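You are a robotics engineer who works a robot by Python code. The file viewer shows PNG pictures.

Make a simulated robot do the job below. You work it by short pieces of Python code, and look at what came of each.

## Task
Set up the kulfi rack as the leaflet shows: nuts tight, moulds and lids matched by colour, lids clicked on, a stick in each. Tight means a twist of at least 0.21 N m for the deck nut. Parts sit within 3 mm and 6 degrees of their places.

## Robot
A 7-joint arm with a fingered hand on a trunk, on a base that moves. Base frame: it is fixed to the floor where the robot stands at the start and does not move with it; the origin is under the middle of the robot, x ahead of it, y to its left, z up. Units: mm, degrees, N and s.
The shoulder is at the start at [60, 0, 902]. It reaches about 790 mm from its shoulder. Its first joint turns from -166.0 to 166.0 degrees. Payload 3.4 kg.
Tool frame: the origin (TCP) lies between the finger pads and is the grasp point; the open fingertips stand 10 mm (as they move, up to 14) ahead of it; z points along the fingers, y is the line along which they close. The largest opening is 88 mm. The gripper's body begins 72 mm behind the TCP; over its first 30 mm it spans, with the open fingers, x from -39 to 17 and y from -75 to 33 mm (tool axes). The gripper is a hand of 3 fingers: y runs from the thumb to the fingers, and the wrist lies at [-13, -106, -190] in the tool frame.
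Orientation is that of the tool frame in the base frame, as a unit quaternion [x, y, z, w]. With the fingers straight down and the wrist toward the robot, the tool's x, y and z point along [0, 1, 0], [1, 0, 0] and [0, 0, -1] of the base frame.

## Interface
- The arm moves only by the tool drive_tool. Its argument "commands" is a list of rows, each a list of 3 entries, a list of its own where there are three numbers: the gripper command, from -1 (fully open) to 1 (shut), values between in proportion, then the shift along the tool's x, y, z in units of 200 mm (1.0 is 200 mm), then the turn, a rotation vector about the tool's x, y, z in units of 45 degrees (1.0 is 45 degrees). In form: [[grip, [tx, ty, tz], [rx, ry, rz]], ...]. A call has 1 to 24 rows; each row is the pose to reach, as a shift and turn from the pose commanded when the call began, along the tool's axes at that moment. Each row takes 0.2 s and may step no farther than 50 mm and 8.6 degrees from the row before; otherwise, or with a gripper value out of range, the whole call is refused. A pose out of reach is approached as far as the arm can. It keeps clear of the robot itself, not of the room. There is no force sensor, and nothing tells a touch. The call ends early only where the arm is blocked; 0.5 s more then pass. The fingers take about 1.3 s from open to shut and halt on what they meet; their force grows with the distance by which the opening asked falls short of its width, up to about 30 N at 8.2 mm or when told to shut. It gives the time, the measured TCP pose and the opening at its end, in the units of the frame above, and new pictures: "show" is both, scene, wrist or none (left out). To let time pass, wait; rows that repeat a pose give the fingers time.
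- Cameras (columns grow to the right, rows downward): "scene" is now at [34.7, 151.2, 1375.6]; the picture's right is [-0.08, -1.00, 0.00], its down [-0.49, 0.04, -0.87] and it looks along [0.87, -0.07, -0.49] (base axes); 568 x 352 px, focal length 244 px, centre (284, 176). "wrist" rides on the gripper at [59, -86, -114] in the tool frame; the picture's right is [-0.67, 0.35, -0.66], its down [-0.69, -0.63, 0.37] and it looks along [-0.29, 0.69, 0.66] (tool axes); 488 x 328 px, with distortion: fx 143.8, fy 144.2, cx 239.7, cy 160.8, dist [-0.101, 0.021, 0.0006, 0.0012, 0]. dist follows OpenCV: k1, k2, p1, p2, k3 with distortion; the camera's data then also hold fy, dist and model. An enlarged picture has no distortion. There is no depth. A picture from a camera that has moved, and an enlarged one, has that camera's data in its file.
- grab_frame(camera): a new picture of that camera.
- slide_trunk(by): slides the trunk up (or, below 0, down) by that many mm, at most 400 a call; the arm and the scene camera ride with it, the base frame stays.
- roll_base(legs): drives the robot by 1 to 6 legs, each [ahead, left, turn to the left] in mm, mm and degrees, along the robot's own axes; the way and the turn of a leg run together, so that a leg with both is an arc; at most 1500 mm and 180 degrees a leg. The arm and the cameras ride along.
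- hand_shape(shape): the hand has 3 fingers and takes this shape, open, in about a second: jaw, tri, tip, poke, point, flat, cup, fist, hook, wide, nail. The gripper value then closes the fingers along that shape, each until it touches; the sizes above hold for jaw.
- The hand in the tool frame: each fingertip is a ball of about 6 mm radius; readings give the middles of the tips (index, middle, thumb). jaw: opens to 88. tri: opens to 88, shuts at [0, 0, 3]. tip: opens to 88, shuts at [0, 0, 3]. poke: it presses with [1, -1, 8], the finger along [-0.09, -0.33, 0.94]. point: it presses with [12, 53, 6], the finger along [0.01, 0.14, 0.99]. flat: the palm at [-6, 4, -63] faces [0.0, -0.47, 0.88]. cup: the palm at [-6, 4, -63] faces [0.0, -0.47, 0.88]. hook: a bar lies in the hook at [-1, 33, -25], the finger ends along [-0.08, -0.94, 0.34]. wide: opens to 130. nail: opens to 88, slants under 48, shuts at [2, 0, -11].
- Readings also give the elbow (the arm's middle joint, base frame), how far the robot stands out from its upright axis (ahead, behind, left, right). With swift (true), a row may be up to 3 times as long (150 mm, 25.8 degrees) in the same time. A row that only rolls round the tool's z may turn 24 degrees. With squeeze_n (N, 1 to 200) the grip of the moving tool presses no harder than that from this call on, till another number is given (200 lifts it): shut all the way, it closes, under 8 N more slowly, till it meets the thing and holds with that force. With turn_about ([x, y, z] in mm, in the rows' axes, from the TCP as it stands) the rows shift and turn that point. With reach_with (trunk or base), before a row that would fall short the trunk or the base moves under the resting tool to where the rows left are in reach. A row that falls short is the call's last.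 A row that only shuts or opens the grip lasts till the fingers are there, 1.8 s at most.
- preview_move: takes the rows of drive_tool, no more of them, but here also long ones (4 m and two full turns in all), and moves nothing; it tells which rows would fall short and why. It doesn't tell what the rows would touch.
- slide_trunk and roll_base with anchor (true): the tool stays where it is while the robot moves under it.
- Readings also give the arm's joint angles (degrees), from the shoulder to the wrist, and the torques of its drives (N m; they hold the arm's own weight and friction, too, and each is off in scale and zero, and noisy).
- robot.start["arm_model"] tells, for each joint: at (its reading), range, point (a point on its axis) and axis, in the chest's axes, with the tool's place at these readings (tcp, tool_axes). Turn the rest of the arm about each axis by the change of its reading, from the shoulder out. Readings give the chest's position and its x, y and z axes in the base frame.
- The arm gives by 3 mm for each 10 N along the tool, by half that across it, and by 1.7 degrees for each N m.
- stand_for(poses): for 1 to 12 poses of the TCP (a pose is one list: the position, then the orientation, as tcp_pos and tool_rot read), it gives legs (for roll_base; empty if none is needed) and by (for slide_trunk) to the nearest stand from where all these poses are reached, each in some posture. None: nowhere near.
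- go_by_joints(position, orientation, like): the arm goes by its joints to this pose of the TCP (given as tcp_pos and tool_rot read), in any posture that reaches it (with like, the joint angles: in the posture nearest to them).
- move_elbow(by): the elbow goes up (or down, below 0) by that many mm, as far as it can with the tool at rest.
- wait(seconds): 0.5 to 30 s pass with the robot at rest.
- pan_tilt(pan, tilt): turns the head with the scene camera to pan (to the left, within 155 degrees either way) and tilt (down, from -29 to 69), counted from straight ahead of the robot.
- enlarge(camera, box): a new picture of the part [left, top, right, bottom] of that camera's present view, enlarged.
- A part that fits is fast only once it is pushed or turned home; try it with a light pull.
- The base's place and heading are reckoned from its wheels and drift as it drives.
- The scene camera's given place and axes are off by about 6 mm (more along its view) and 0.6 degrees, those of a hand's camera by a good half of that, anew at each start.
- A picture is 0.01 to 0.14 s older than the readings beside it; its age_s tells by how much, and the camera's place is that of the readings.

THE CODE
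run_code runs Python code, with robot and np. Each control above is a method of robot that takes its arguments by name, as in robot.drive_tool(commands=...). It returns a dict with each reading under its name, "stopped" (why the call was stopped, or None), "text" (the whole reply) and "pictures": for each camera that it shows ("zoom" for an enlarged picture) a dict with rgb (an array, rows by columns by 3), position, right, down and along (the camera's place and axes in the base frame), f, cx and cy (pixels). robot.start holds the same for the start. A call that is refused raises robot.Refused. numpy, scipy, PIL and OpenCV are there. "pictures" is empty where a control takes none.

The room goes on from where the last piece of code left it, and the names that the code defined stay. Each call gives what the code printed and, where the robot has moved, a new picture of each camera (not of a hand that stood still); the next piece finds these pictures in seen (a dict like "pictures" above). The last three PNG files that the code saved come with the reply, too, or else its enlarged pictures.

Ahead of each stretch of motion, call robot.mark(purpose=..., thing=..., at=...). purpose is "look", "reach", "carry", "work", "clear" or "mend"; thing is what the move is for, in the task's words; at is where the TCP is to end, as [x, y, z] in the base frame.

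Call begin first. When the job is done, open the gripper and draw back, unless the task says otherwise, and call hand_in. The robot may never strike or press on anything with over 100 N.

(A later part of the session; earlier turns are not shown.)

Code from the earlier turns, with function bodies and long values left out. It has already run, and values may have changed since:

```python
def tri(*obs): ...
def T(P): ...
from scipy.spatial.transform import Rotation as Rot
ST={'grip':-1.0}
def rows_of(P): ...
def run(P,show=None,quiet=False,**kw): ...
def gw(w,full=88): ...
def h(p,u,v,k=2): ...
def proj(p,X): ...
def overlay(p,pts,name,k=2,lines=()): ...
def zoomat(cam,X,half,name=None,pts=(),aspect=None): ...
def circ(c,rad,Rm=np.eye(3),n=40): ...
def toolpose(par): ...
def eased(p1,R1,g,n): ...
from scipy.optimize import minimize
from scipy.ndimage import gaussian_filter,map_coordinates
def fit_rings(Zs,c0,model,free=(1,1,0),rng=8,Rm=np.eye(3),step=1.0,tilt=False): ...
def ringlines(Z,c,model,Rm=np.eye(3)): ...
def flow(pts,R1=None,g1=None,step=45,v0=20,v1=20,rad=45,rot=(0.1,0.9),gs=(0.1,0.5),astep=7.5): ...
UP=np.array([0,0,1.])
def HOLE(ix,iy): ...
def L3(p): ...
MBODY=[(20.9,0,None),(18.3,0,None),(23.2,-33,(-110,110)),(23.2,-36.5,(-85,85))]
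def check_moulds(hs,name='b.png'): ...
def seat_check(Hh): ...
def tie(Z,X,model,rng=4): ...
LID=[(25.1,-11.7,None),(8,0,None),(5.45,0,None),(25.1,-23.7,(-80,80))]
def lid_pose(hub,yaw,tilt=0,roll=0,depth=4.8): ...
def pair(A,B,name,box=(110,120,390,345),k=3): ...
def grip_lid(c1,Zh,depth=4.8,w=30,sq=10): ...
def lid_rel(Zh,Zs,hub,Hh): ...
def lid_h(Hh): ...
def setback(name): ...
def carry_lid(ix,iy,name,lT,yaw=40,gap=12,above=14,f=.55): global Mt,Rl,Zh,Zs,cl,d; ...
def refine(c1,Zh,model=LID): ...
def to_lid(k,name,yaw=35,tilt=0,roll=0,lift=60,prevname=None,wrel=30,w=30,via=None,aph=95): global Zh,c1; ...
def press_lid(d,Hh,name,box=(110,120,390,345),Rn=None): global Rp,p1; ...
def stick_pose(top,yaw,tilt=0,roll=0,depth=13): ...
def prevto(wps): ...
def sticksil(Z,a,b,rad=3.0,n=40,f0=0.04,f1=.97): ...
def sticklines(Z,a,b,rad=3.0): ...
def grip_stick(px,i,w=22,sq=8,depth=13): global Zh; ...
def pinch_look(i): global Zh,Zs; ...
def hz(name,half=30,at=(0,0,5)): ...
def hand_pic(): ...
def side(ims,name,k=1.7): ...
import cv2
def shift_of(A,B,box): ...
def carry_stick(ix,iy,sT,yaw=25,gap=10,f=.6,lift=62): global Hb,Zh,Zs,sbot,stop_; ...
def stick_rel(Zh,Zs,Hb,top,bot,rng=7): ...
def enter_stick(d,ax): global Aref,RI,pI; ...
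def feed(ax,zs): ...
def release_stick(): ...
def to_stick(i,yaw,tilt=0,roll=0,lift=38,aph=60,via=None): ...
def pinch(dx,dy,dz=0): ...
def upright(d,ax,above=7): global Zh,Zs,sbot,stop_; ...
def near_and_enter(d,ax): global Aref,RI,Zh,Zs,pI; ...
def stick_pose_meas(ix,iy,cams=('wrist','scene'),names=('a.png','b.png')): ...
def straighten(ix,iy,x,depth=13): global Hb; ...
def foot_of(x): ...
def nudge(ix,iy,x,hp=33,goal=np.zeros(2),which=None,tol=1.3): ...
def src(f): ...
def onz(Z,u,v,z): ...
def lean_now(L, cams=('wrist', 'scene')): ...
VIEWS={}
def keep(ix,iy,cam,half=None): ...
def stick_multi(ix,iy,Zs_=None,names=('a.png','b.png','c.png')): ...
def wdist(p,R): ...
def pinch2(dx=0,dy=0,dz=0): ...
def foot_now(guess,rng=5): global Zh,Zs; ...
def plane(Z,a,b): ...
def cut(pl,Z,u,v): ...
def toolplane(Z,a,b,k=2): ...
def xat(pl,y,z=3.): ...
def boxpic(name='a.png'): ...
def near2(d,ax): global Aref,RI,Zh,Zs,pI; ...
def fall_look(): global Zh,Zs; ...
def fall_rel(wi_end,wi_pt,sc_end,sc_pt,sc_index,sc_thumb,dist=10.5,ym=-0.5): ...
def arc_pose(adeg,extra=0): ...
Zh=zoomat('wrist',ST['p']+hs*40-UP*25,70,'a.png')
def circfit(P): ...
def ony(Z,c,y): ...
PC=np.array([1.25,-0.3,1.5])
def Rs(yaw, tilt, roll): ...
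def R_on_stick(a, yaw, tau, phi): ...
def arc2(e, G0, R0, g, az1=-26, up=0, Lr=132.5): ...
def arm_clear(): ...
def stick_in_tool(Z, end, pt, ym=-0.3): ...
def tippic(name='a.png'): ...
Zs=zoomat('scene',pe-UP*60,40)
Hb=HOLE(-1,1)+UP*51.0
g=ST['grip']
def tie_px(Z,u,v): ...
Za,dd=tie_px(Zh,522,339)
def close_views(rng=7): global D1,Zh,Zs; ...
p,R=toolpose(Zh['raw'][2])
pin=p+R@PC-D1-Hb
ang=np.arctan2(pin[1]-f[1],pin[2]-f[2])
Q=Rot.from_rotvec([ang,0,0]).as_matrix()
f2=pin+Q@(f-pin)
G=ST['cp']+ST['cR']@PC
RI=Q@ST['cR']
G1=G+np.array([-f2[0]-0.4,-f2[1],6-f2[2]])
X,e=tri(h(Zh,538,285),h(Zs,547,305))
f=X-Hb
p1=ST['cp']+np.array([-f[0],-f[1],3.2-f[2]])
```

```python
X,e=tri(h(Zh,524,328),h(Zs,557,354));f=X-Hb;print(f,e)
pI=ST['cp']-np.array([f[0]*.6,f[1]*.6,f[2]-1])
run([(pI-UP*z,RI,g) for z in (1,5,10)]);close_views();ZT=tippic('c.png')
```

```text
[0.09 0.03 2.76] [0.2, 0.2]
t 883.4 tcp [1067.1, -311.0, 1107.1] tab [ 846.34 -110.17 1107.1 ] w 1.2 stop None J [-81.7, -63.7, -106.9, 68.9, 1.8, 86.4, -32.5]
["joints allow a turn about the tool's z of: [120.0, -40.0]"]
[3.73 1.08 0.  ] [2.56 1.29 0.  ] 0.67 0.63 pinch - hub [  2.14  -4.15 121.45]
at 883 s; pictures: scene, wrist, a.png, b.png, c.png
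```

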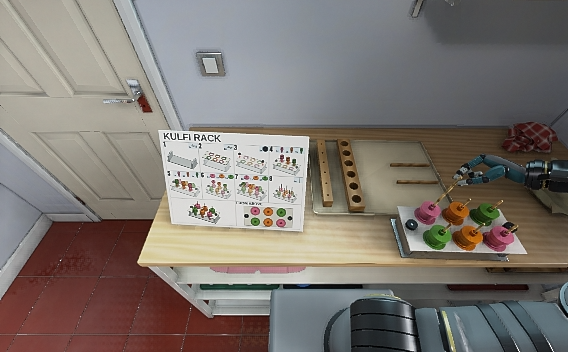

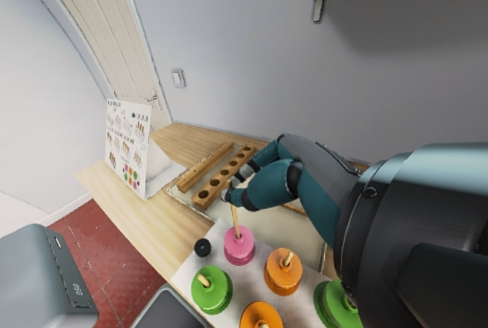

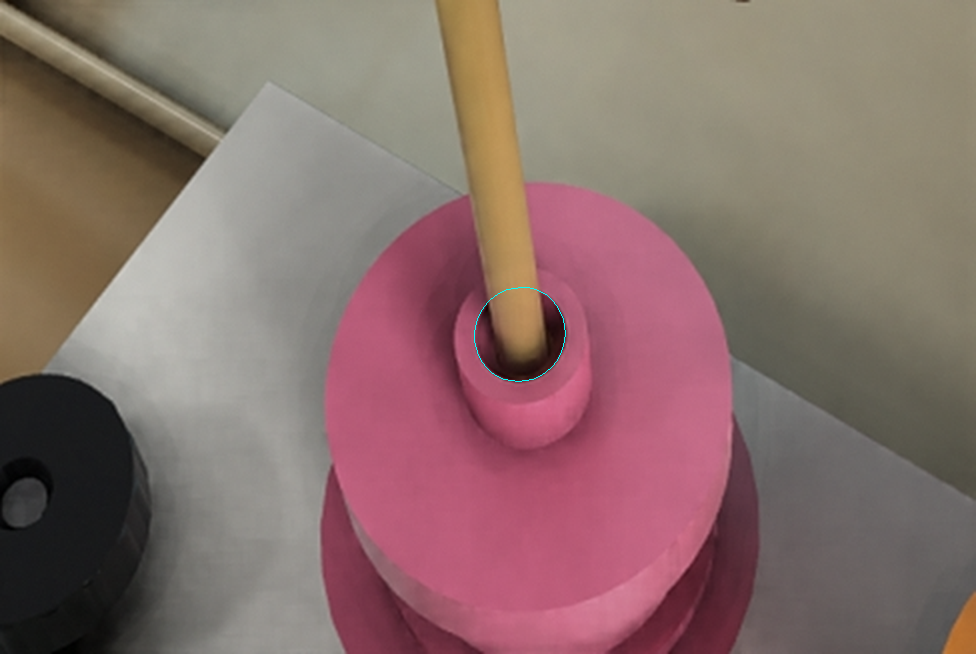

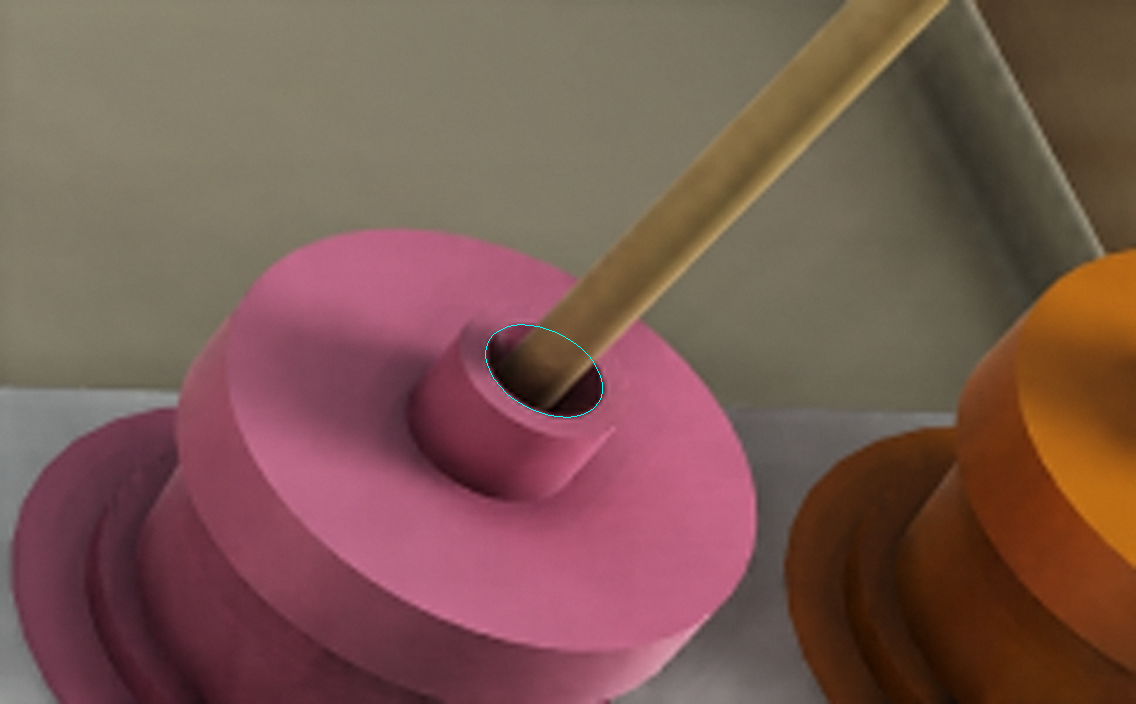

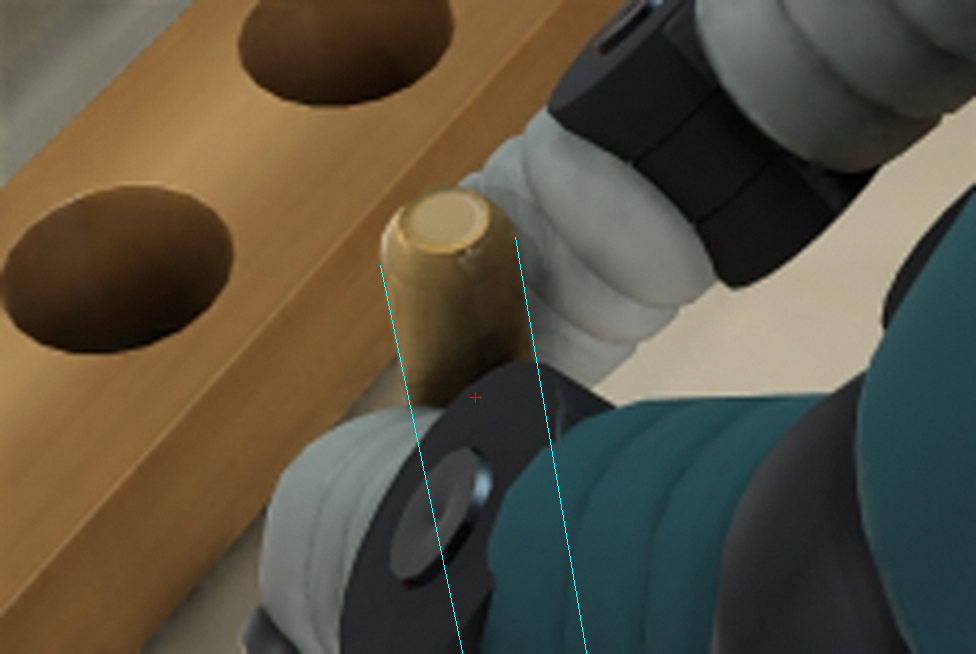

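```python
G=ST['cp']+ST['cR']@PC;R0=ST['cR'].copy();cor=np.array([-2.1,4.2,0]);P=[]
for z,fc,ro in ((17,.25,0),(27,.6,0),(38,.9,1),(48,1,5),(57,1,11),(65,1,17),(71,1,21),(74,1,22)):
    R=Rot.from_rotvec([-np.radians(1.6)*fc,0,0]).as_matrix()@R0@Rot.from_euler('y',-ro,degrees=True).as_matrix()
    P.append((G+cor*fc-UP*(z-10)-R@PC,R,g))
t=robot.preview_move(commands=rows_of(P+[(P[-1][0]-UP*32,P[-1][1],g)]))['text'];print(t[:40])
if 'every row' in t:
    run(P);RI=ST['cR'].copy();pI=ST['cp']+UP*74;print(ST['r']['fingertips']);arm_clear()
    SDT=RI.T@(-UP);ZT=tippic('c.png');close_views()
    Hb0=Hb.copy();Hb=Hb+np.array([2.5,1,0]);xl=lean_now(40);Hb=Hb0
```

```text
every row is in reach
fingertips at the 
t 885.4 tcp [1063.2, -306.2, 1043.6] tab [ 841.59 -114.13 1043.6 ] w 1.2 stop None J [-74.8, -56.0, -107.1, 87.7, -7.1, 65.5, -43.2]
["joints allow a turn about the tool's z of: [160.0, -60.0]"]
[[1.0, 7.9, 4.2], [-6.4, -3.2, -40.9], [0.3, -8.9, 3.3]]
wrist [ 960.  -24. 1203.] elbow [ 798.  238. 1255.] forearm axis to stick tops [218, 185, 184, 203]
[3.32 2.06 0.  ] [2.73 1.47 0.  ] 0.68 0.64 pinch - hub [ 0.25  0.31 57.71]
at hub [ 0.27 -0.33] up [1.13 0.59] lean [1.2 1.3] score 0.76
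at 885 s; pictures: scene, wrist, c.png, a.png, b.png
```

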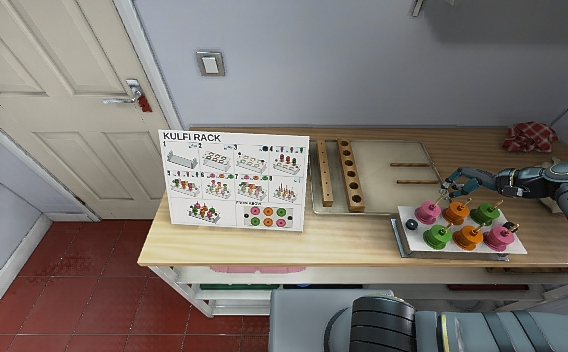

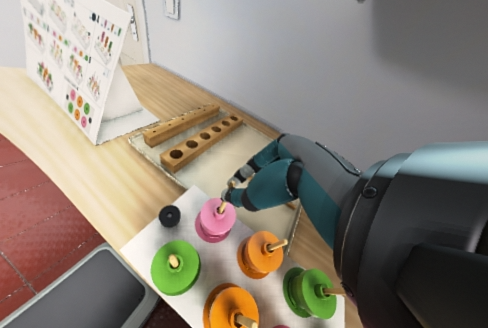

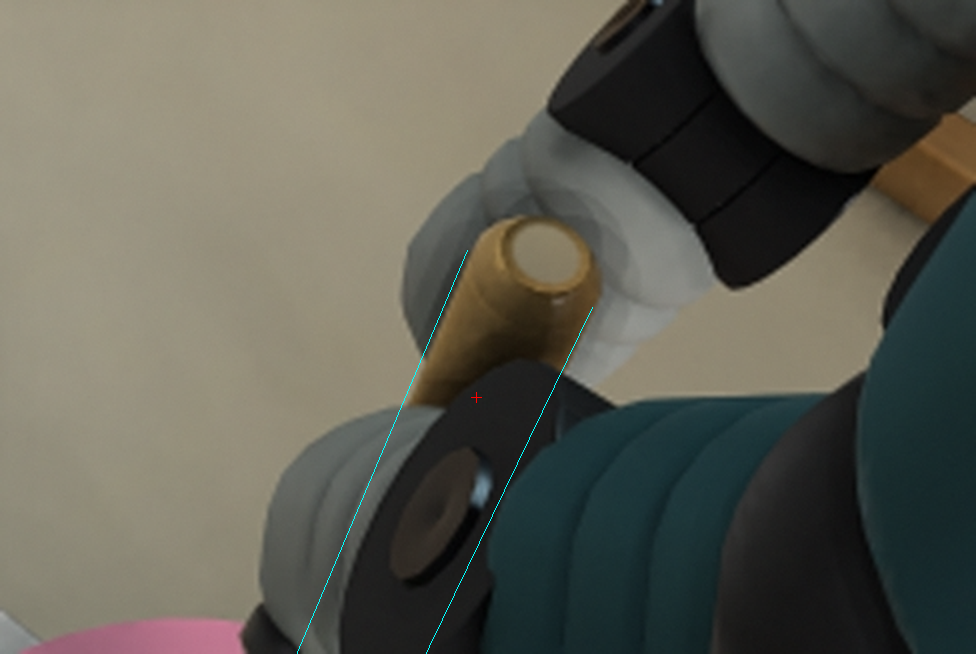

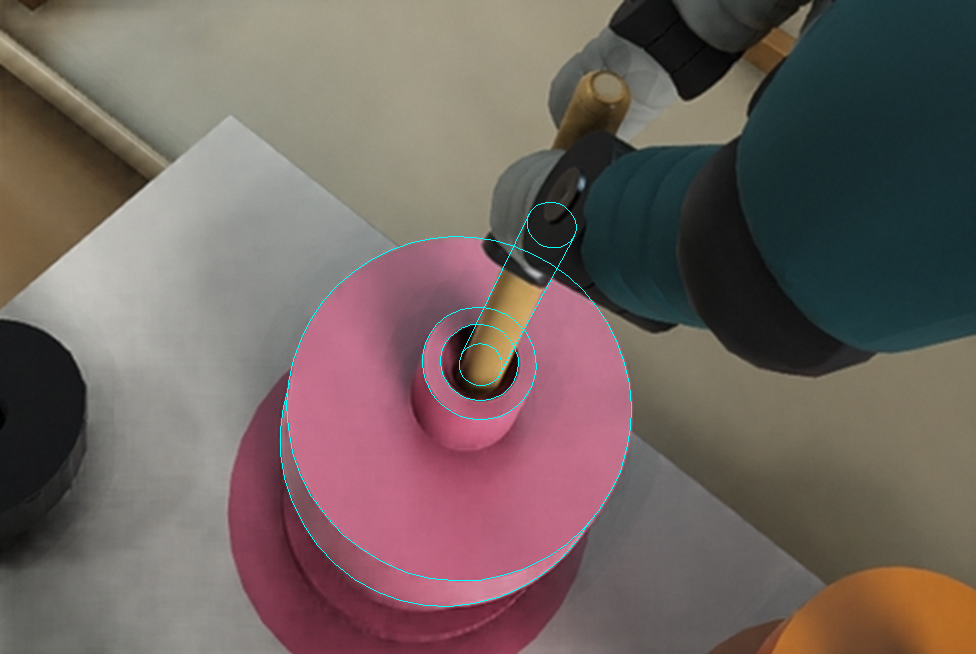

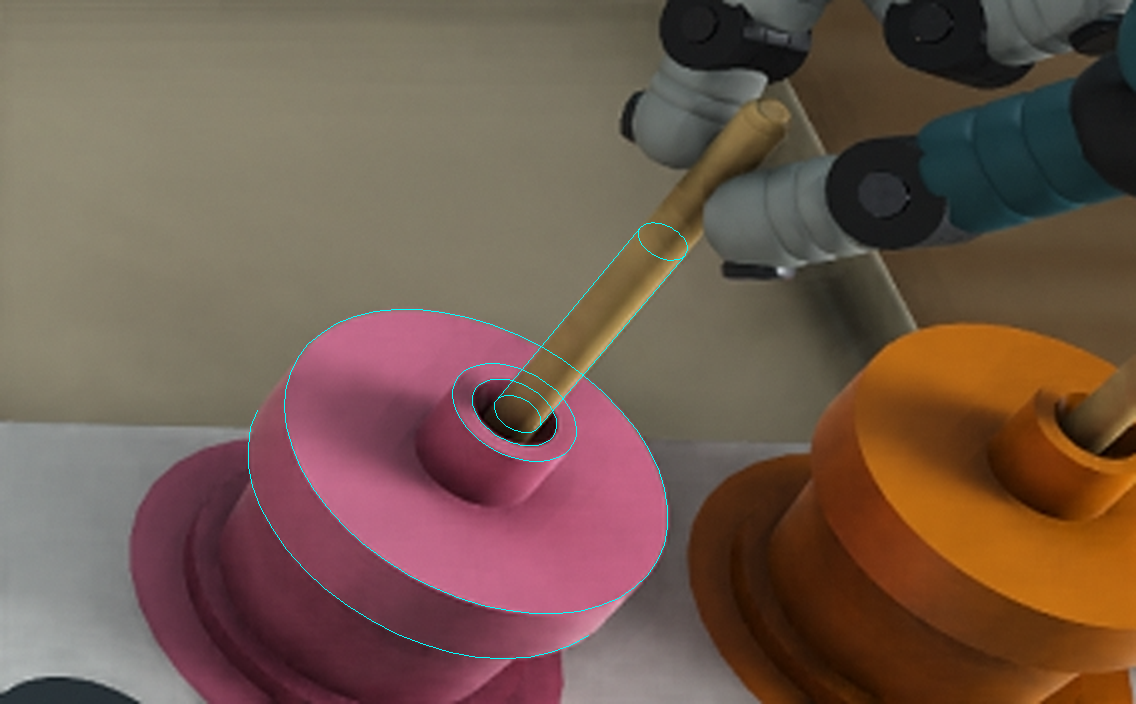

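```python
pI=pI+np.array([-0.3,-0.4,0])
run([(pI-UP*z,RI,g) for z in (84,94,101,104.3)]);print(ST['r']['fingertips'])
Z=tie(zoomat('scene',Hb+UP*15,28),Hb,LID,5)[0];overlay(Z,[],'b.png',lines=sticklines(Z,Hb+UP*38,Hb))
Z=tie(zoomat('wrist',Hb+UP*15,45),Hb,LID,7)[0];overlay(Z,[],'a.png',lines=sticklines(Z,Hb+UP*38,Hb))
```

```text
t 886.6 tcp [1063.2, -307.2, 1012.9] tab [ 841.78 -113.15 1012.9 ] w 1.2 stop None J [-75.1, -58.8, -109.1, 89.5, -8.8, 62.3, -44.9]
["joints allow a turn about the tool's z of: [160.0, -70.0]"]
[[1.0, 7.9, 4.2], [-6.4, -3.2, -40.9], [0.3, -8.9, 3.3]]
at 887 s; pictures: scene, wrist, b.png, a.png
```

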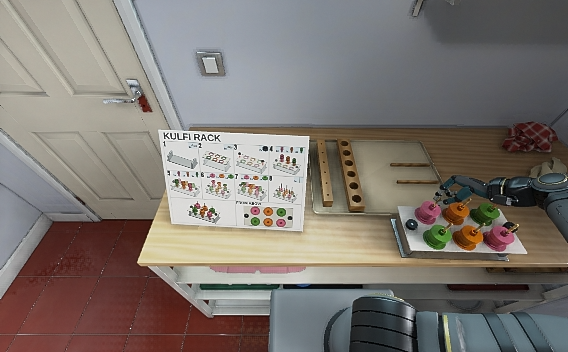

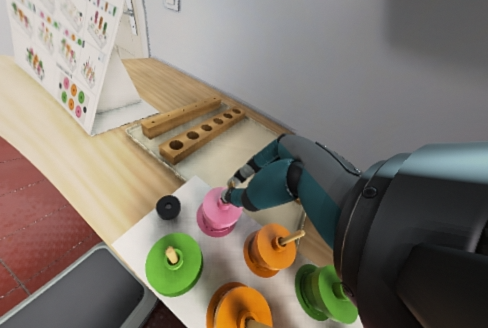

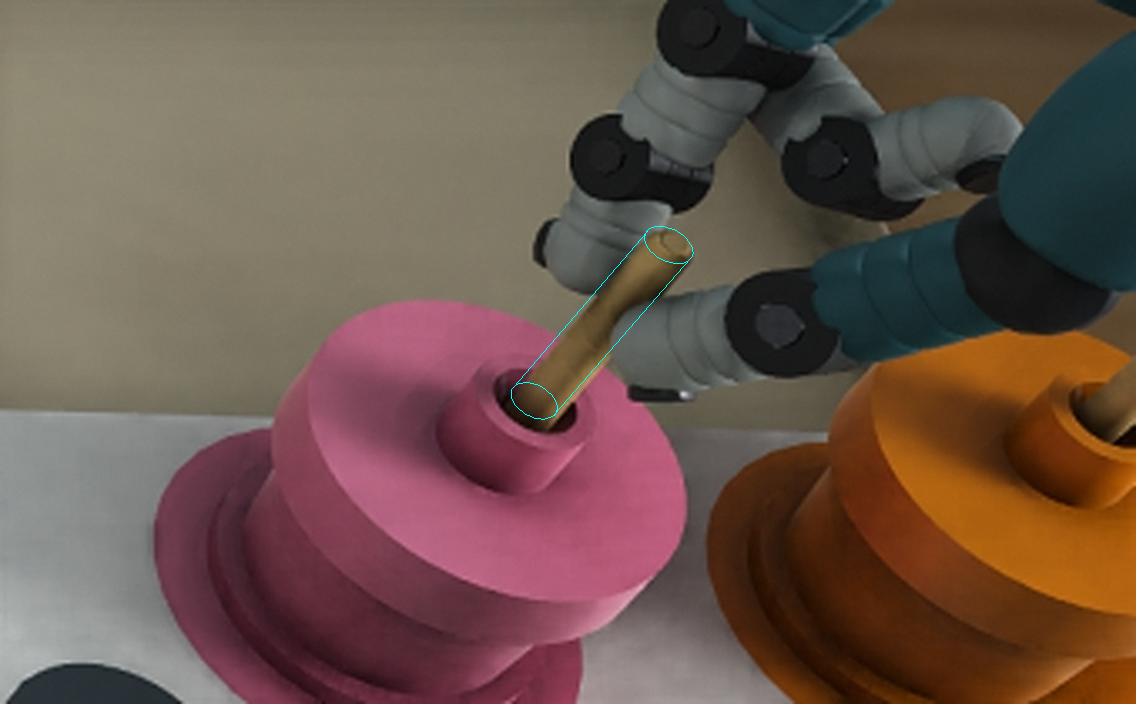

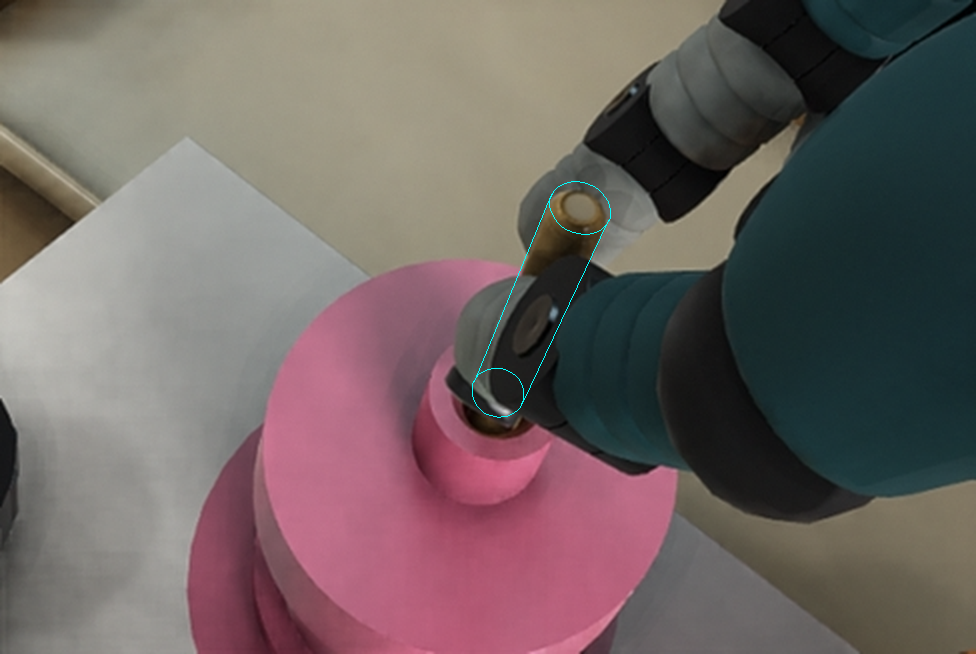

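```python
p0=ST['cp'].copy();R0=ST['cR'].copy()
robot.mark(purpose='clear',thing='stick',at=L3(p0+UP*70))
run([(p0,R0,gw(20)),(p0+UP*10,R0,gw(20)),(p0+UP*30,R0,gw(20)),(p0+UP*55,R0,gw(20)),(p0+UP*70,R0,gw(20))])
def keep(ix,iy,cam,half=None,store=VIEWS):
    Hb_=HOLE(ix,iy)+UP*51.0
    Z=zoomat(cam,Hb_+UP*10,half or (44 if cam=='wrist' else 24));Z2,dl,sl=tie(Z,Hb_,LID,6);store.setdefault((ix,iy),[]).append(Z2);print((ix,iy),cam,dl.round(1),round(sl,2));return Z2
NEW={}
for k in [(-1,1),(0,1),(1,1),(-1,-1),(0,-1),(1,-1)]:
    keep(*k,'scene',store=NEW)
    if k[0]<1: keep(*k,'wrist',store=NEW)
XS={}
for k in NEW: XS[k]=stick_multi(*k,Zs_=NEW[k],names={(-1,1):('a.png',),(0,-1):('b.png',),(0,1):('c.png',)}.get(k,()))
```

```text
t 889.2 tcp [1065.1, -308.2, 1082.8] tab [ 843.84 -112.53 1082.8 ] w 22.0 stop None J [-74.3, -53.4, -103.9, 84.5, -5.9, 70.0, -40.5]
["joints allow a turn about the tool's z of: [150.0, -60.0]"]
(-1, 1) scene [2.5 1.3 0. ] 0.67
(-1, 1) wrist [3.8 0.8 0. ] 0.74
(0, 1) scene [1.3 2.2 0. ] 0.71
(0, 1) wrist [2.3 1.4 0. ] 0.77
(1, 1) scene [ 2.8 -0.3  0. ] 0.65
(-1, -1) scene [1.3 0.1 0. ] 0.68
(-1, -1) wrist [ 2.4 -0.4  0. ] 0.83
(0, -1) scene [1.6 0.5 0. ] 0.72
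(0, -1) wrist [ 2.5 -0.2  0. ] 0.72
(1, -1) scene [1.6 1.6 0. ] 0.66
(-1, 1) at hub [ 0.5 -0.1] top [ 0.1 -0.1] height 39.2 lean [-0.6  0. ] foot [ 1.5 -0.2] score 0.84
(0, 1) at hub [-0.4  0.2] top [ 0.  -0.6] height 39.6 lean [ 0.6 -1.2] foot [-1.4  2.5] score 0.83
(1, 1) at hub [-0.3  0.3] top [-2. -1.] height 41.0 lean [-2.4 -2. ] foot [4.  3.9] score 0.73
(-1, -1) at hub [ 0.1 -0.3] top [ 0.4 -0.2] height 39.3 lean [0.6 0.2] foot [-1.  -0.7] score 0.91
(0, -1) at hub [0.1 0.8] top [0.4 2.1] height 39.5 lean [0.4 2. ] foot [-0.7 -2.9] score 0.94
(1, -1) at hub [ 0.7 -0.2] top [-0.1 -0. ] height 39.4 lean [-1.2  0.3] foot [ 2.9 -0.6] score 0.93
at 889 s; pictures: scene, wrist, a.png, c.png, b.png
```

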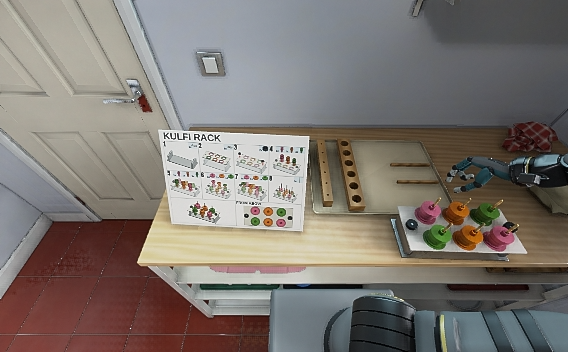

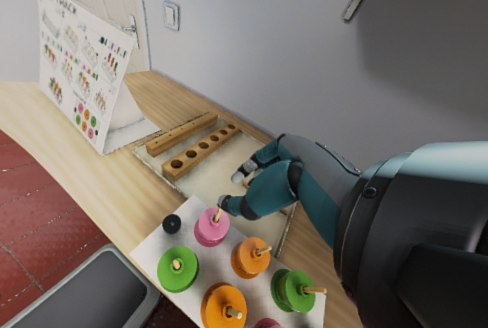

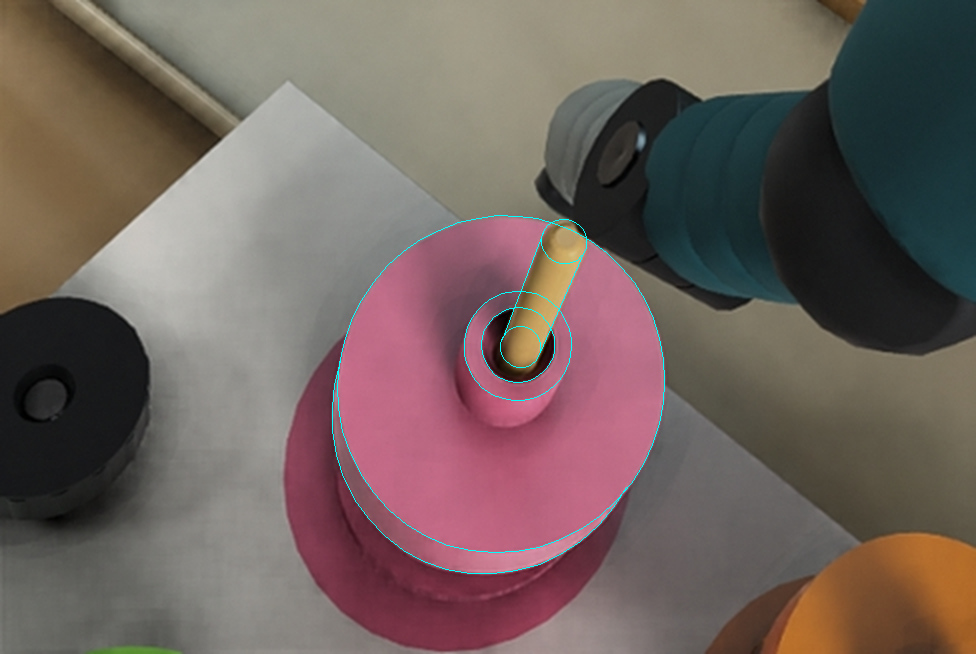

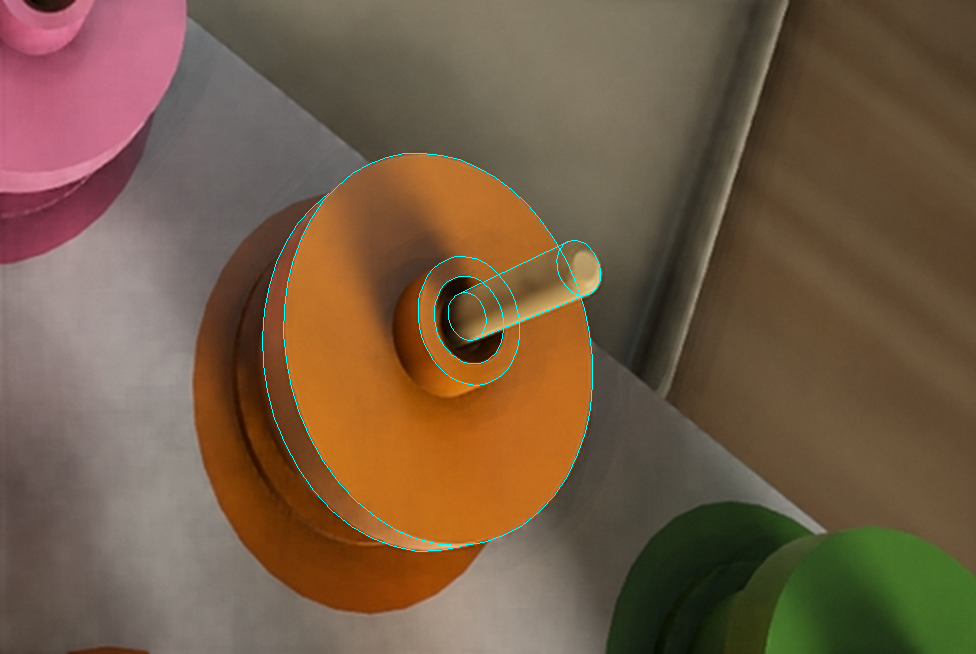

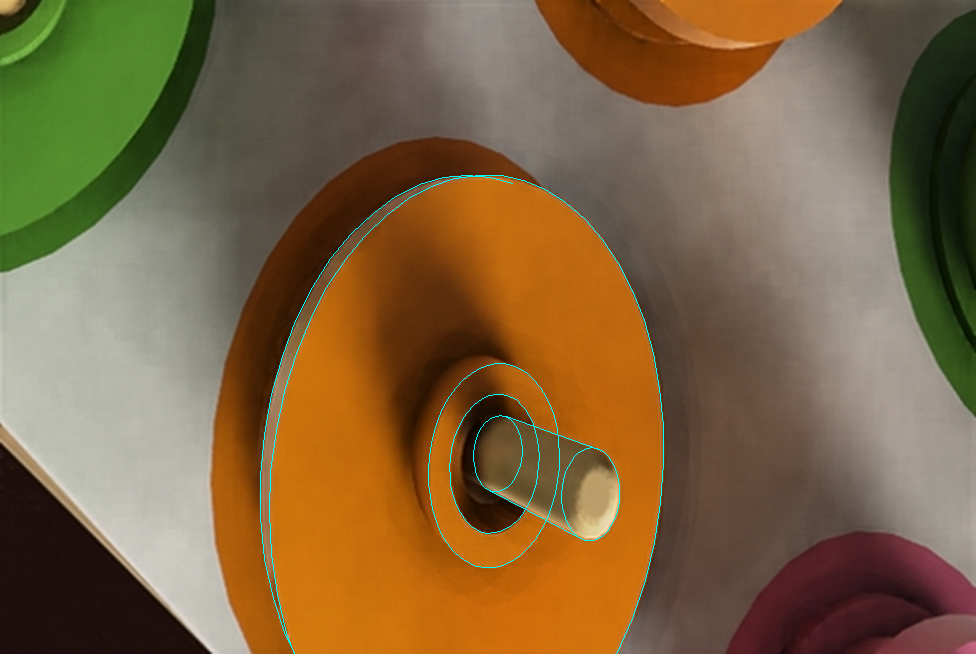

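```python
for k in NEW:
    allv=VIEWS.get(k,[])+NEW[k]
    x=stick_multi(*k,Zs_=allv,names=());XS[k]=x
    offs=[]
    for Z in allv:
        c,_,s=fit_rings([Z],HOLE(*k),[(29.45,0,(-80,80))],rng=3)
        if s>.55: offs.append((HOLE(*k)-c)[:2])
    print('    views',len(allv),'lid minus ring',np.round(np.median(offs,0),1) if offs else None,np.round(np.std(offs,0),1) if offs else None,'| foot',round(np.linalg.norm(foot_of(x)),1),'middle',round(np.linalg.norm(x[:2]-(x[2:4]-x[:2])*33/(36.5+x[4])),1))
```

```text
(-1, 1) at hub [ 0.5 -0.1] top [ 0.1 -0.1] height 39.2 lean [-0.6  0. ] foot [ 1.5 -0.2] score 0.84
    views 2 lid minus ring [1.1 0.9] [0. 0.] | foot 1.5 middle 0.8
(0, 1) at hub [-0.2  0.3] top [ 0.2 -0.5] height 39.3 lean [ 0.7 -1.2] foot [-1.4  2.5] score 0.78
    views 4 lid minus ring [-0.2  1.6] [0. 0.] | foot 2.9 middle 1.2
(1, 1) at hub [-0.3  0.3] top [ 0.1 -0.3] height 38.9 lean [ 0.6 -0.9] foot [-1.4  2.1] score 0.72
    views 4 lid minus ring [ 1.3 -0.8] [0.4 0.1] | foot 2.5 middle 1.1
(-1, -1) at hub [ 0.3 -0.2] top [ 0.3 -0.2] height 38.9 lean [0.1 0.1] foot [ 0.  -0.4] score 0.82
    views 6 lid minus ring [-0.4 -0.1] [0.2 0.1] | foot 0.4 middle 0.3
(0, -1) at hub [0.  0.8] top [0.6 2.1] height 39.0 lean [0.9 2.1] foot [-1.6 -3. ] score 0.92
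    views 7 lid minus ring [0. 0.] [0.1 0.1] | foot 3.4 middle 0.6
(1, -1) at hub [ 0.3 -0.2] top [-0.3 -0.1] height 39.5 lean [-0.9  0.1] foot [ 2.  -0.4] score 0.9
    views 4 lid minus ring [-0.1  1.1] [0.4 0. ] | foot 2.1 middle 0.9
at 889 s; pictures: none, as the robot has not moved
```

```python
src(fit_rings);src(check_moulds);print(LID,MBODY)
for k in [(-1,1),(0,1),(1,1),(-1,-1),(0,-1),(1,-1)]:
    Hh=HOLE(*k)+np.array([2,.8,0]);out=[]
    for cam in ('scene','wrist'):
        if cam=='wrist' and k==(1,-1): continue
        Z=zoomat(cam,Hh+UP*25,30 if cam=='scene' else 52)
        cr,_,sr=fit_rings([Z],Hh,[(29.45,0,(-85,85))],rng=5);cl,_,sl=fit_rings([Z],Hh+UP*51,LID,rng=5)
        out.append((cam,(cl-cr)[:2].round(1),round(sr,2),round(sl,2)))
        if k==(0,1): overlay(Z,[],'a.png' if cam=='scene' else 'b.png',lines=[circ(cr,29.45)]+ringlines(Z,cl,LID))
    print(k,out)
```

```text
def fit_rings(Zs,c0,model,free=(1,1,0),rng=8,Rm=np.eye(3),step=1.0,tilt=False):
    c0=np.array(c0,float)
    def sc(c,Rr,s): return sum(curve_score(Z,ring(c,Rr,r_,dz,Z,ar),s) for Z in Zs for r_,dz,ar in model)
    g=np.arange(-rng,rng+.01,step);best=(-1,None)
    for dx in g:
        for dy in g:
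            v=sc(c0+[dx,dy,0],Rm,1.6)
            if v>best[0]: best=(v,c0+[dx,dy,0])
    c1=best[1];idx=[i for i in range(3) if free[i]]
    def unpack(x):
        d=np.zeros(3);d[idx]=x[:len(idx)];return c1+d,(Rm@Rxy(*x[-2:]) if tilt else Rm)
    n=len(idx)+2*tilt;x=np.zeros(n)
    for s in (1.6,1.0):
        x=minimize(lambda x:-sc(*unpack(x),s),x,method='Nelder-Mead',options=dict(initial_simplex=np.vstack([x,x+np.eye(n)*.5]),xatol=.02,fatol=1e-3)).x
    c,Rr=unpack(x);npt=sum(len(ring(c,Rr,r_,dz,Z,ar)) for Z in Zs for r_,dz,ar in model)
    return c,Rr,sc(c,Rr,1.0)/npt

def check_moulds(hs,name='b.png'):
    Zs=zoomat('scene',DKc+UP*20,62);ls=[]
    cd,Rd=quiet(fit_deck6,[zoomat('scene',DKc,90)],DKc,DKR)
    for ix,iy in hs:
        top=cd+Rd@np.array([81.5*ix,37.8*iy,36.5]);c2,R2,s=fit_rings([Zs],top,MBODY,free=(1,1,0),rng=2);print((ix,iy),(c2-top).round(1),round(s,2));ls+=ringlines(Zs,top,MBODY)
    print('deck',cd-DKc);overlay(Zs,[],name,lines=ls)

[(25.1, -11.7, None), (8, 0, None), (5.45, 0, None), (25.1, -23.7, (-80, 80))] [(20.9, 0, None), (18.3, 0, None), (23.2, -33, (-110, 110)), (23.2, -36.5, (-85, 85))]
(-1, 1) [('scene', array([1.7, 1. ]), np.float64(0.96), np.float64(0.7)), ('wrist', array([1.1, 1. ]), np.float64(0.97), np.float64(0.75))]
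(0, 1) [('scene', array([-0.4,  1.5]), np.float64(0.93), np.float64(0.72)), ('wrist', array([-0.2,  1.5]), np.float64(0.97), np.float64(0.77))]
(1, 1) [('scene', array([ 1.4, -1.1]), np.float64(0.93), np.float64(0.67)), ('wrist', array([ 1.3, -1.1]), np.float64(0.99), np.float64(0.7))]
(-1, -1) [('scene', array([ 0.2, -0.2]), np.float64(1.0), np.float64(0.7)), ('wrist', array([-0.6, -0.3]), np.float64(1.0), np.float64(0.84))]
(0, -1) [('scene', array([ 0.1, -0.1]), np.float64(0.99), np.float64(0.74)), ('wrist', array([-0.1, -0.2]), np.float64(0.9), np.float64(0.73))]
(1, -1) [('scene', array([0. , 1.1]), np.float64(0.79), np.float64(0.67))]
at 889 s; pictures: a.png, b.png
```

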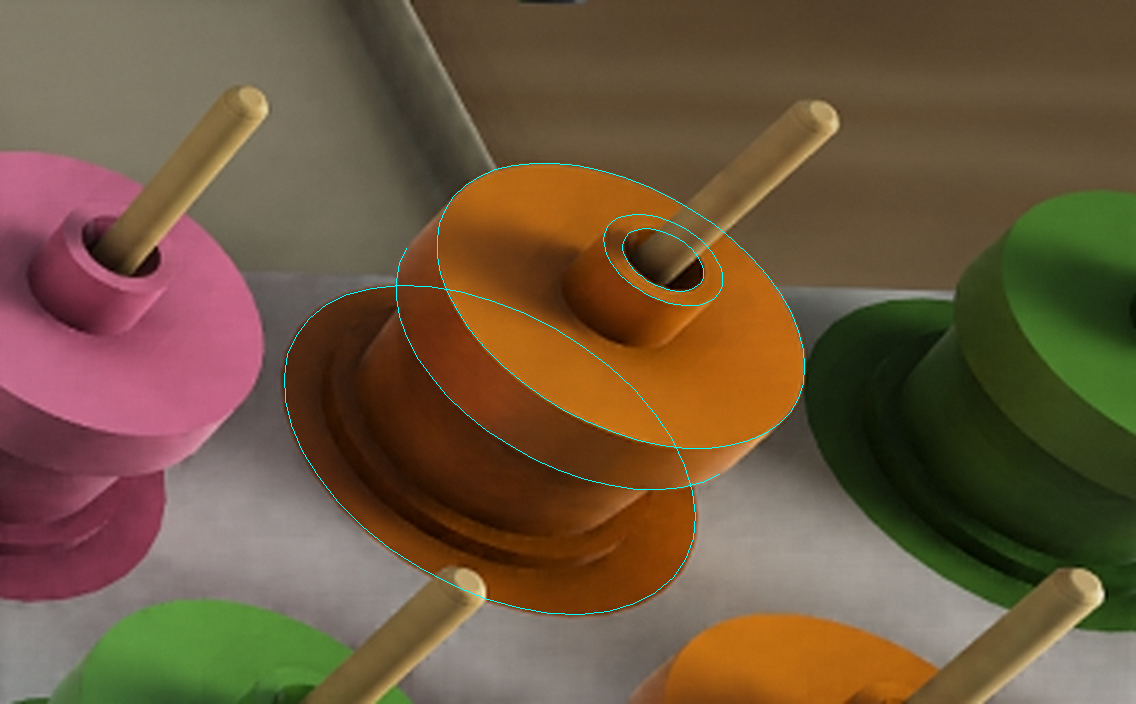

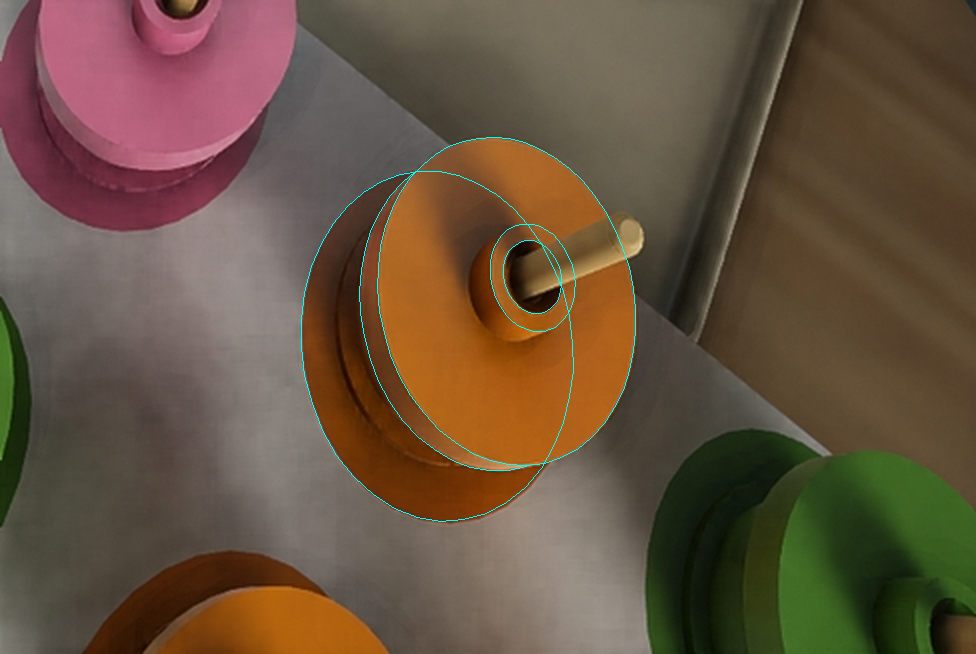

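```python
def top_ref(k):
    Hb_=HOLE(*k)+UP*51+np.array([1.5,1,0]);Z=zoomat('scene',Hb_+UP*22,14);Z2,dl,_=tie(zoomat('scene',Hb_+UP*10,24),HOLE(*k)+UP*51,LID,6)
    Z['position']=Z['position']-dl;return Z
def top_shift(Z0,k,x,w,name='b.png'):
    Z=top_ref(k);Tp=HOLE(*k)+UP*51+[x[2],x[3],36.5+x[4]]
    u,v=proj(Z0,Tp+UP*.3);J=(proj(Z0,Tp+w)-proj(Z0,Tp));r=17
    A=cv2.cvtColor(Z0['rgb'],cv2.COLOR_RGB2LAB).astype(np.float32);B=cv2.cvtColor(Z['rgb'],cv2.COLOR_RGB2LAB).astype(np.float32)
    yy,xx=np.mgrid[-r:r+1,-r:r+1];m=(xx**2+yy**2<=15**2);xs,ys=xx[m]+u,yy[m]+v
    a=np.array([map_coordinates(A[...,c],[ys,xs],order=1) for c in range(3)]);a-=a.mean(1,keepdims=True)
    def err(d):
        b=np.array([map_coordinates(B[...,c],[ys+d[1],xs+d[0]],order=1) for c in range(3)]);b-=b.mean(1,keepdims=True);return 1-(a*b).sum()/np.sqrt((a*a).sum()*(b*b).sum())
    d=min(((err((i,j)),i,j) for i in range(-16,17) for j in range(-16,17)))[1:];d=minimize(err,d,method='Nelder-Mead',options=dict(initial_simplex=np.array(d)+np.array([[0,0],[.5,0],[0,.5]]))).x
    s=d@J/(J@J);print('top moved px',d.round(1),'per mm of push',J.round(1),'=> along the push',round(s,2),'match',round(1-err(d),2))
    if name: overlay(Z,[Tp],name)
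    return s
k=(0,1);x=XS[k];Hb=HOLE(*k)+UP*51;w=np.array([-0.42,0.91,0]);Z0=top_ref(k)
S=Hb+np.r_[x[:2]+(x[2:4]-x[:2])*33/(36.5+x[4]),33]+np.array([2.0,1.6,0])
R0=ST['cR'].copy();TH=np.array([0.9,-16.3,1.0]);pa=S-w*13-R0@TH+UP*1;p0=ST['cp'].copy();g=ST['grip']
up_=pa.copy();up_[2]=pa[2]+42
P=flow([up_,pa],None,None,v0=14,v1=6,step=30,rad=[20])
t=robot.preview_move(commands=rows_of(P))['text'];print(t[:30],[T(p).round() for p,_,_ in P])
if 'every row' in t:
    robot.mark(purpose='reach',thing='stick',at=L3(pa));run(P);print(ST['r']['fingertips'])
    top_shift(Z0,k,x,w)
    Zh,d1,s1=tie(zoomat('wrist',Hb+UP*22,40),Hb,LID,6);p,R=toolpose(Zh['raw'][2]);th=p+R@TH-d1;Sx=S-np.array([2.0,1.6,0]);print(d1,s1,'thumb - stick',th-Sx)
    v=th-Zh['position'];v/=np.linalg.norm(v);a=np.cross(v,UP);a/=np.linalg.norm(a)
    overlay(Zh,[th],'a.png',lines=[circ(th,6.5,np.column_stack([a,np.cross(v,a),v]))]+sticklines(Zh,Hb+[x[0],x[1],0],Hb+[x[2],x[3],36.5+x[4]])+ringlines(Zh,Hb,LID))
```

```text
every row is in reach
fingerti [array([ 859., -114., 1080.]), array([ 883., -115., 1073.]), array([ 907., -116., 1067.]), array([ 924., -116., 1050.]), array([ 926., -116., 1029.]), array([ 926., -116., 1019.])]
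t 890.9 tcp [1147.7, -320.2, 1018.0] tab [ 927.2  -116.72 1018.  ] w 22.0 stop None J [-86.7, -68.5, -112.5, 59.7, -13.4, 78.6, -48.0]
["joints allow a turn about the tool's z of: [150.0, -30.0]"]
[[-0.5, 15.3, 3.0], [-7.2, -2.7, -40.3], [0.2, -17.2, 2.4]]
top moved px [ 0.6 -0.4] per mm of push [-5.9 -4. ] => along the push -0.04 match 0.51
[3.23 2.88 0.  ] 0.48311558518058245 thumb - stick [  4.71 -11.48  -1.38]
at 891 s; pictures: scene, wrist, b.png, a.png
```

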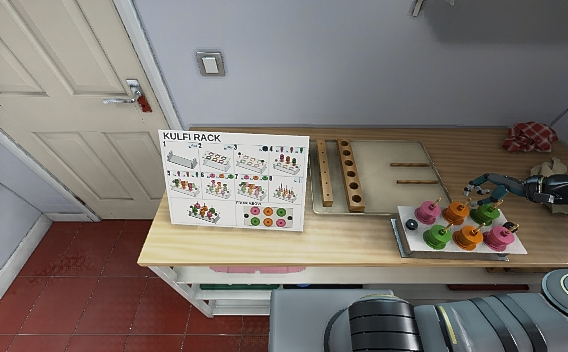

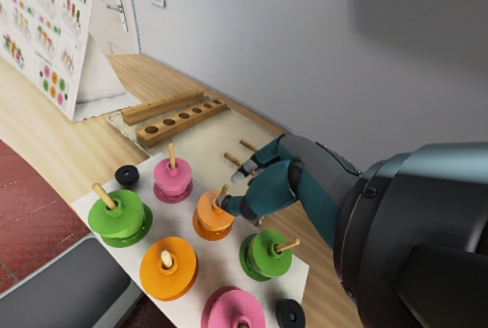

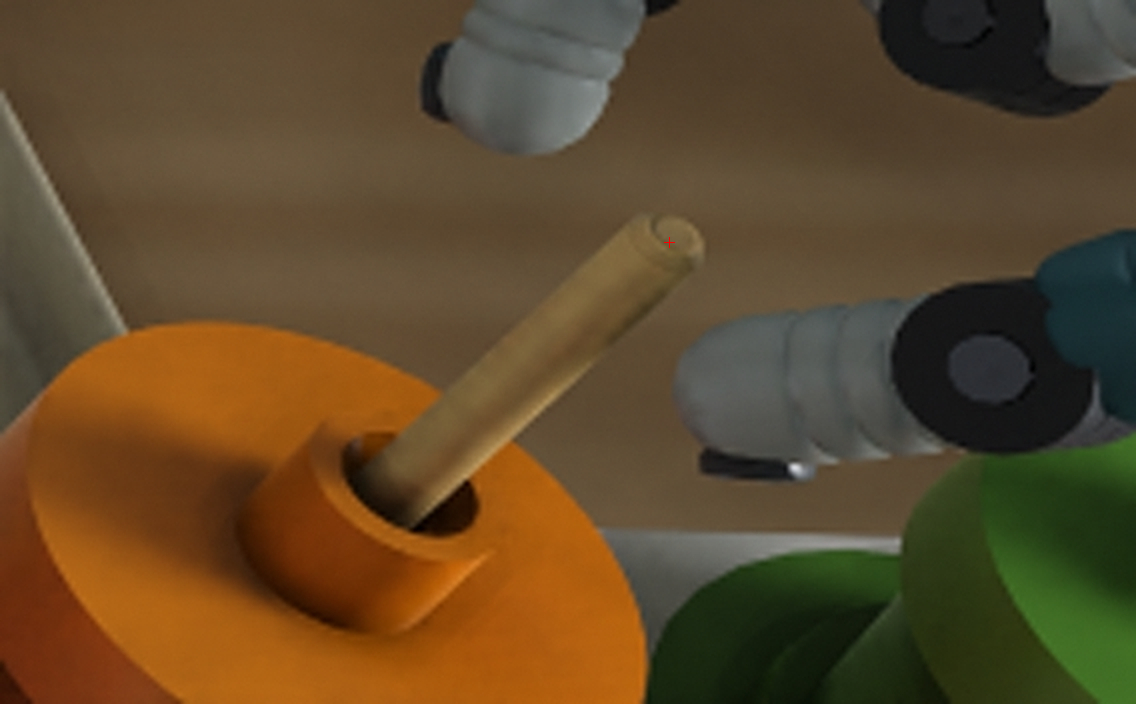

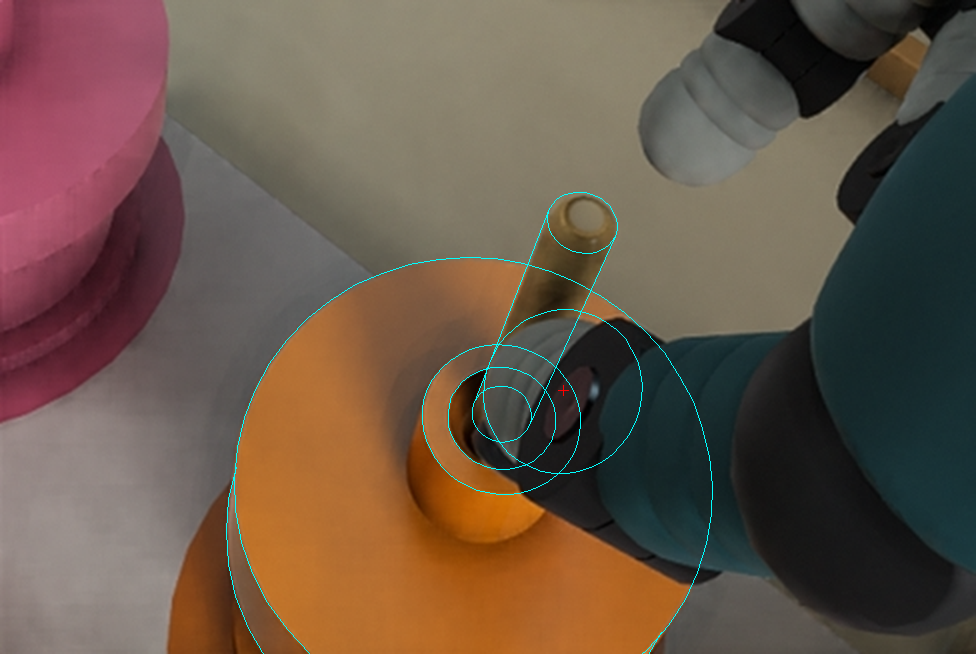

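```python
Z0=top_ref(k);pa=ST['cp'].copy()
robot.mark(purpose='work',thing='stick',at=L3(pa+w*5.8))
run([(pa+w*2.5,R0,g),(pa+w*4,R0,g),(pa+w*4.6,R0,g)],quiet=True)
s=top_shift(Z0,k,x,w)
Zh,d1,s1=tie(zoomat('wrist',Hb+UP*22,40),Hb,LID,6);overlay(Zh,[],'a.png',lines=sticklines(Zh,Hb+[x[0],x[1],0],Hb+[x[2],x[3],36.5+x[4]])+ringlines(Zh,Hb,LID))
```

```text
top moved px [-6.  -4.4] per mm of push [-5.9 -4. ] => along the push 1.05 match 0.73
at 892 s; pictures: scene, wrist, b.png, a.png
```

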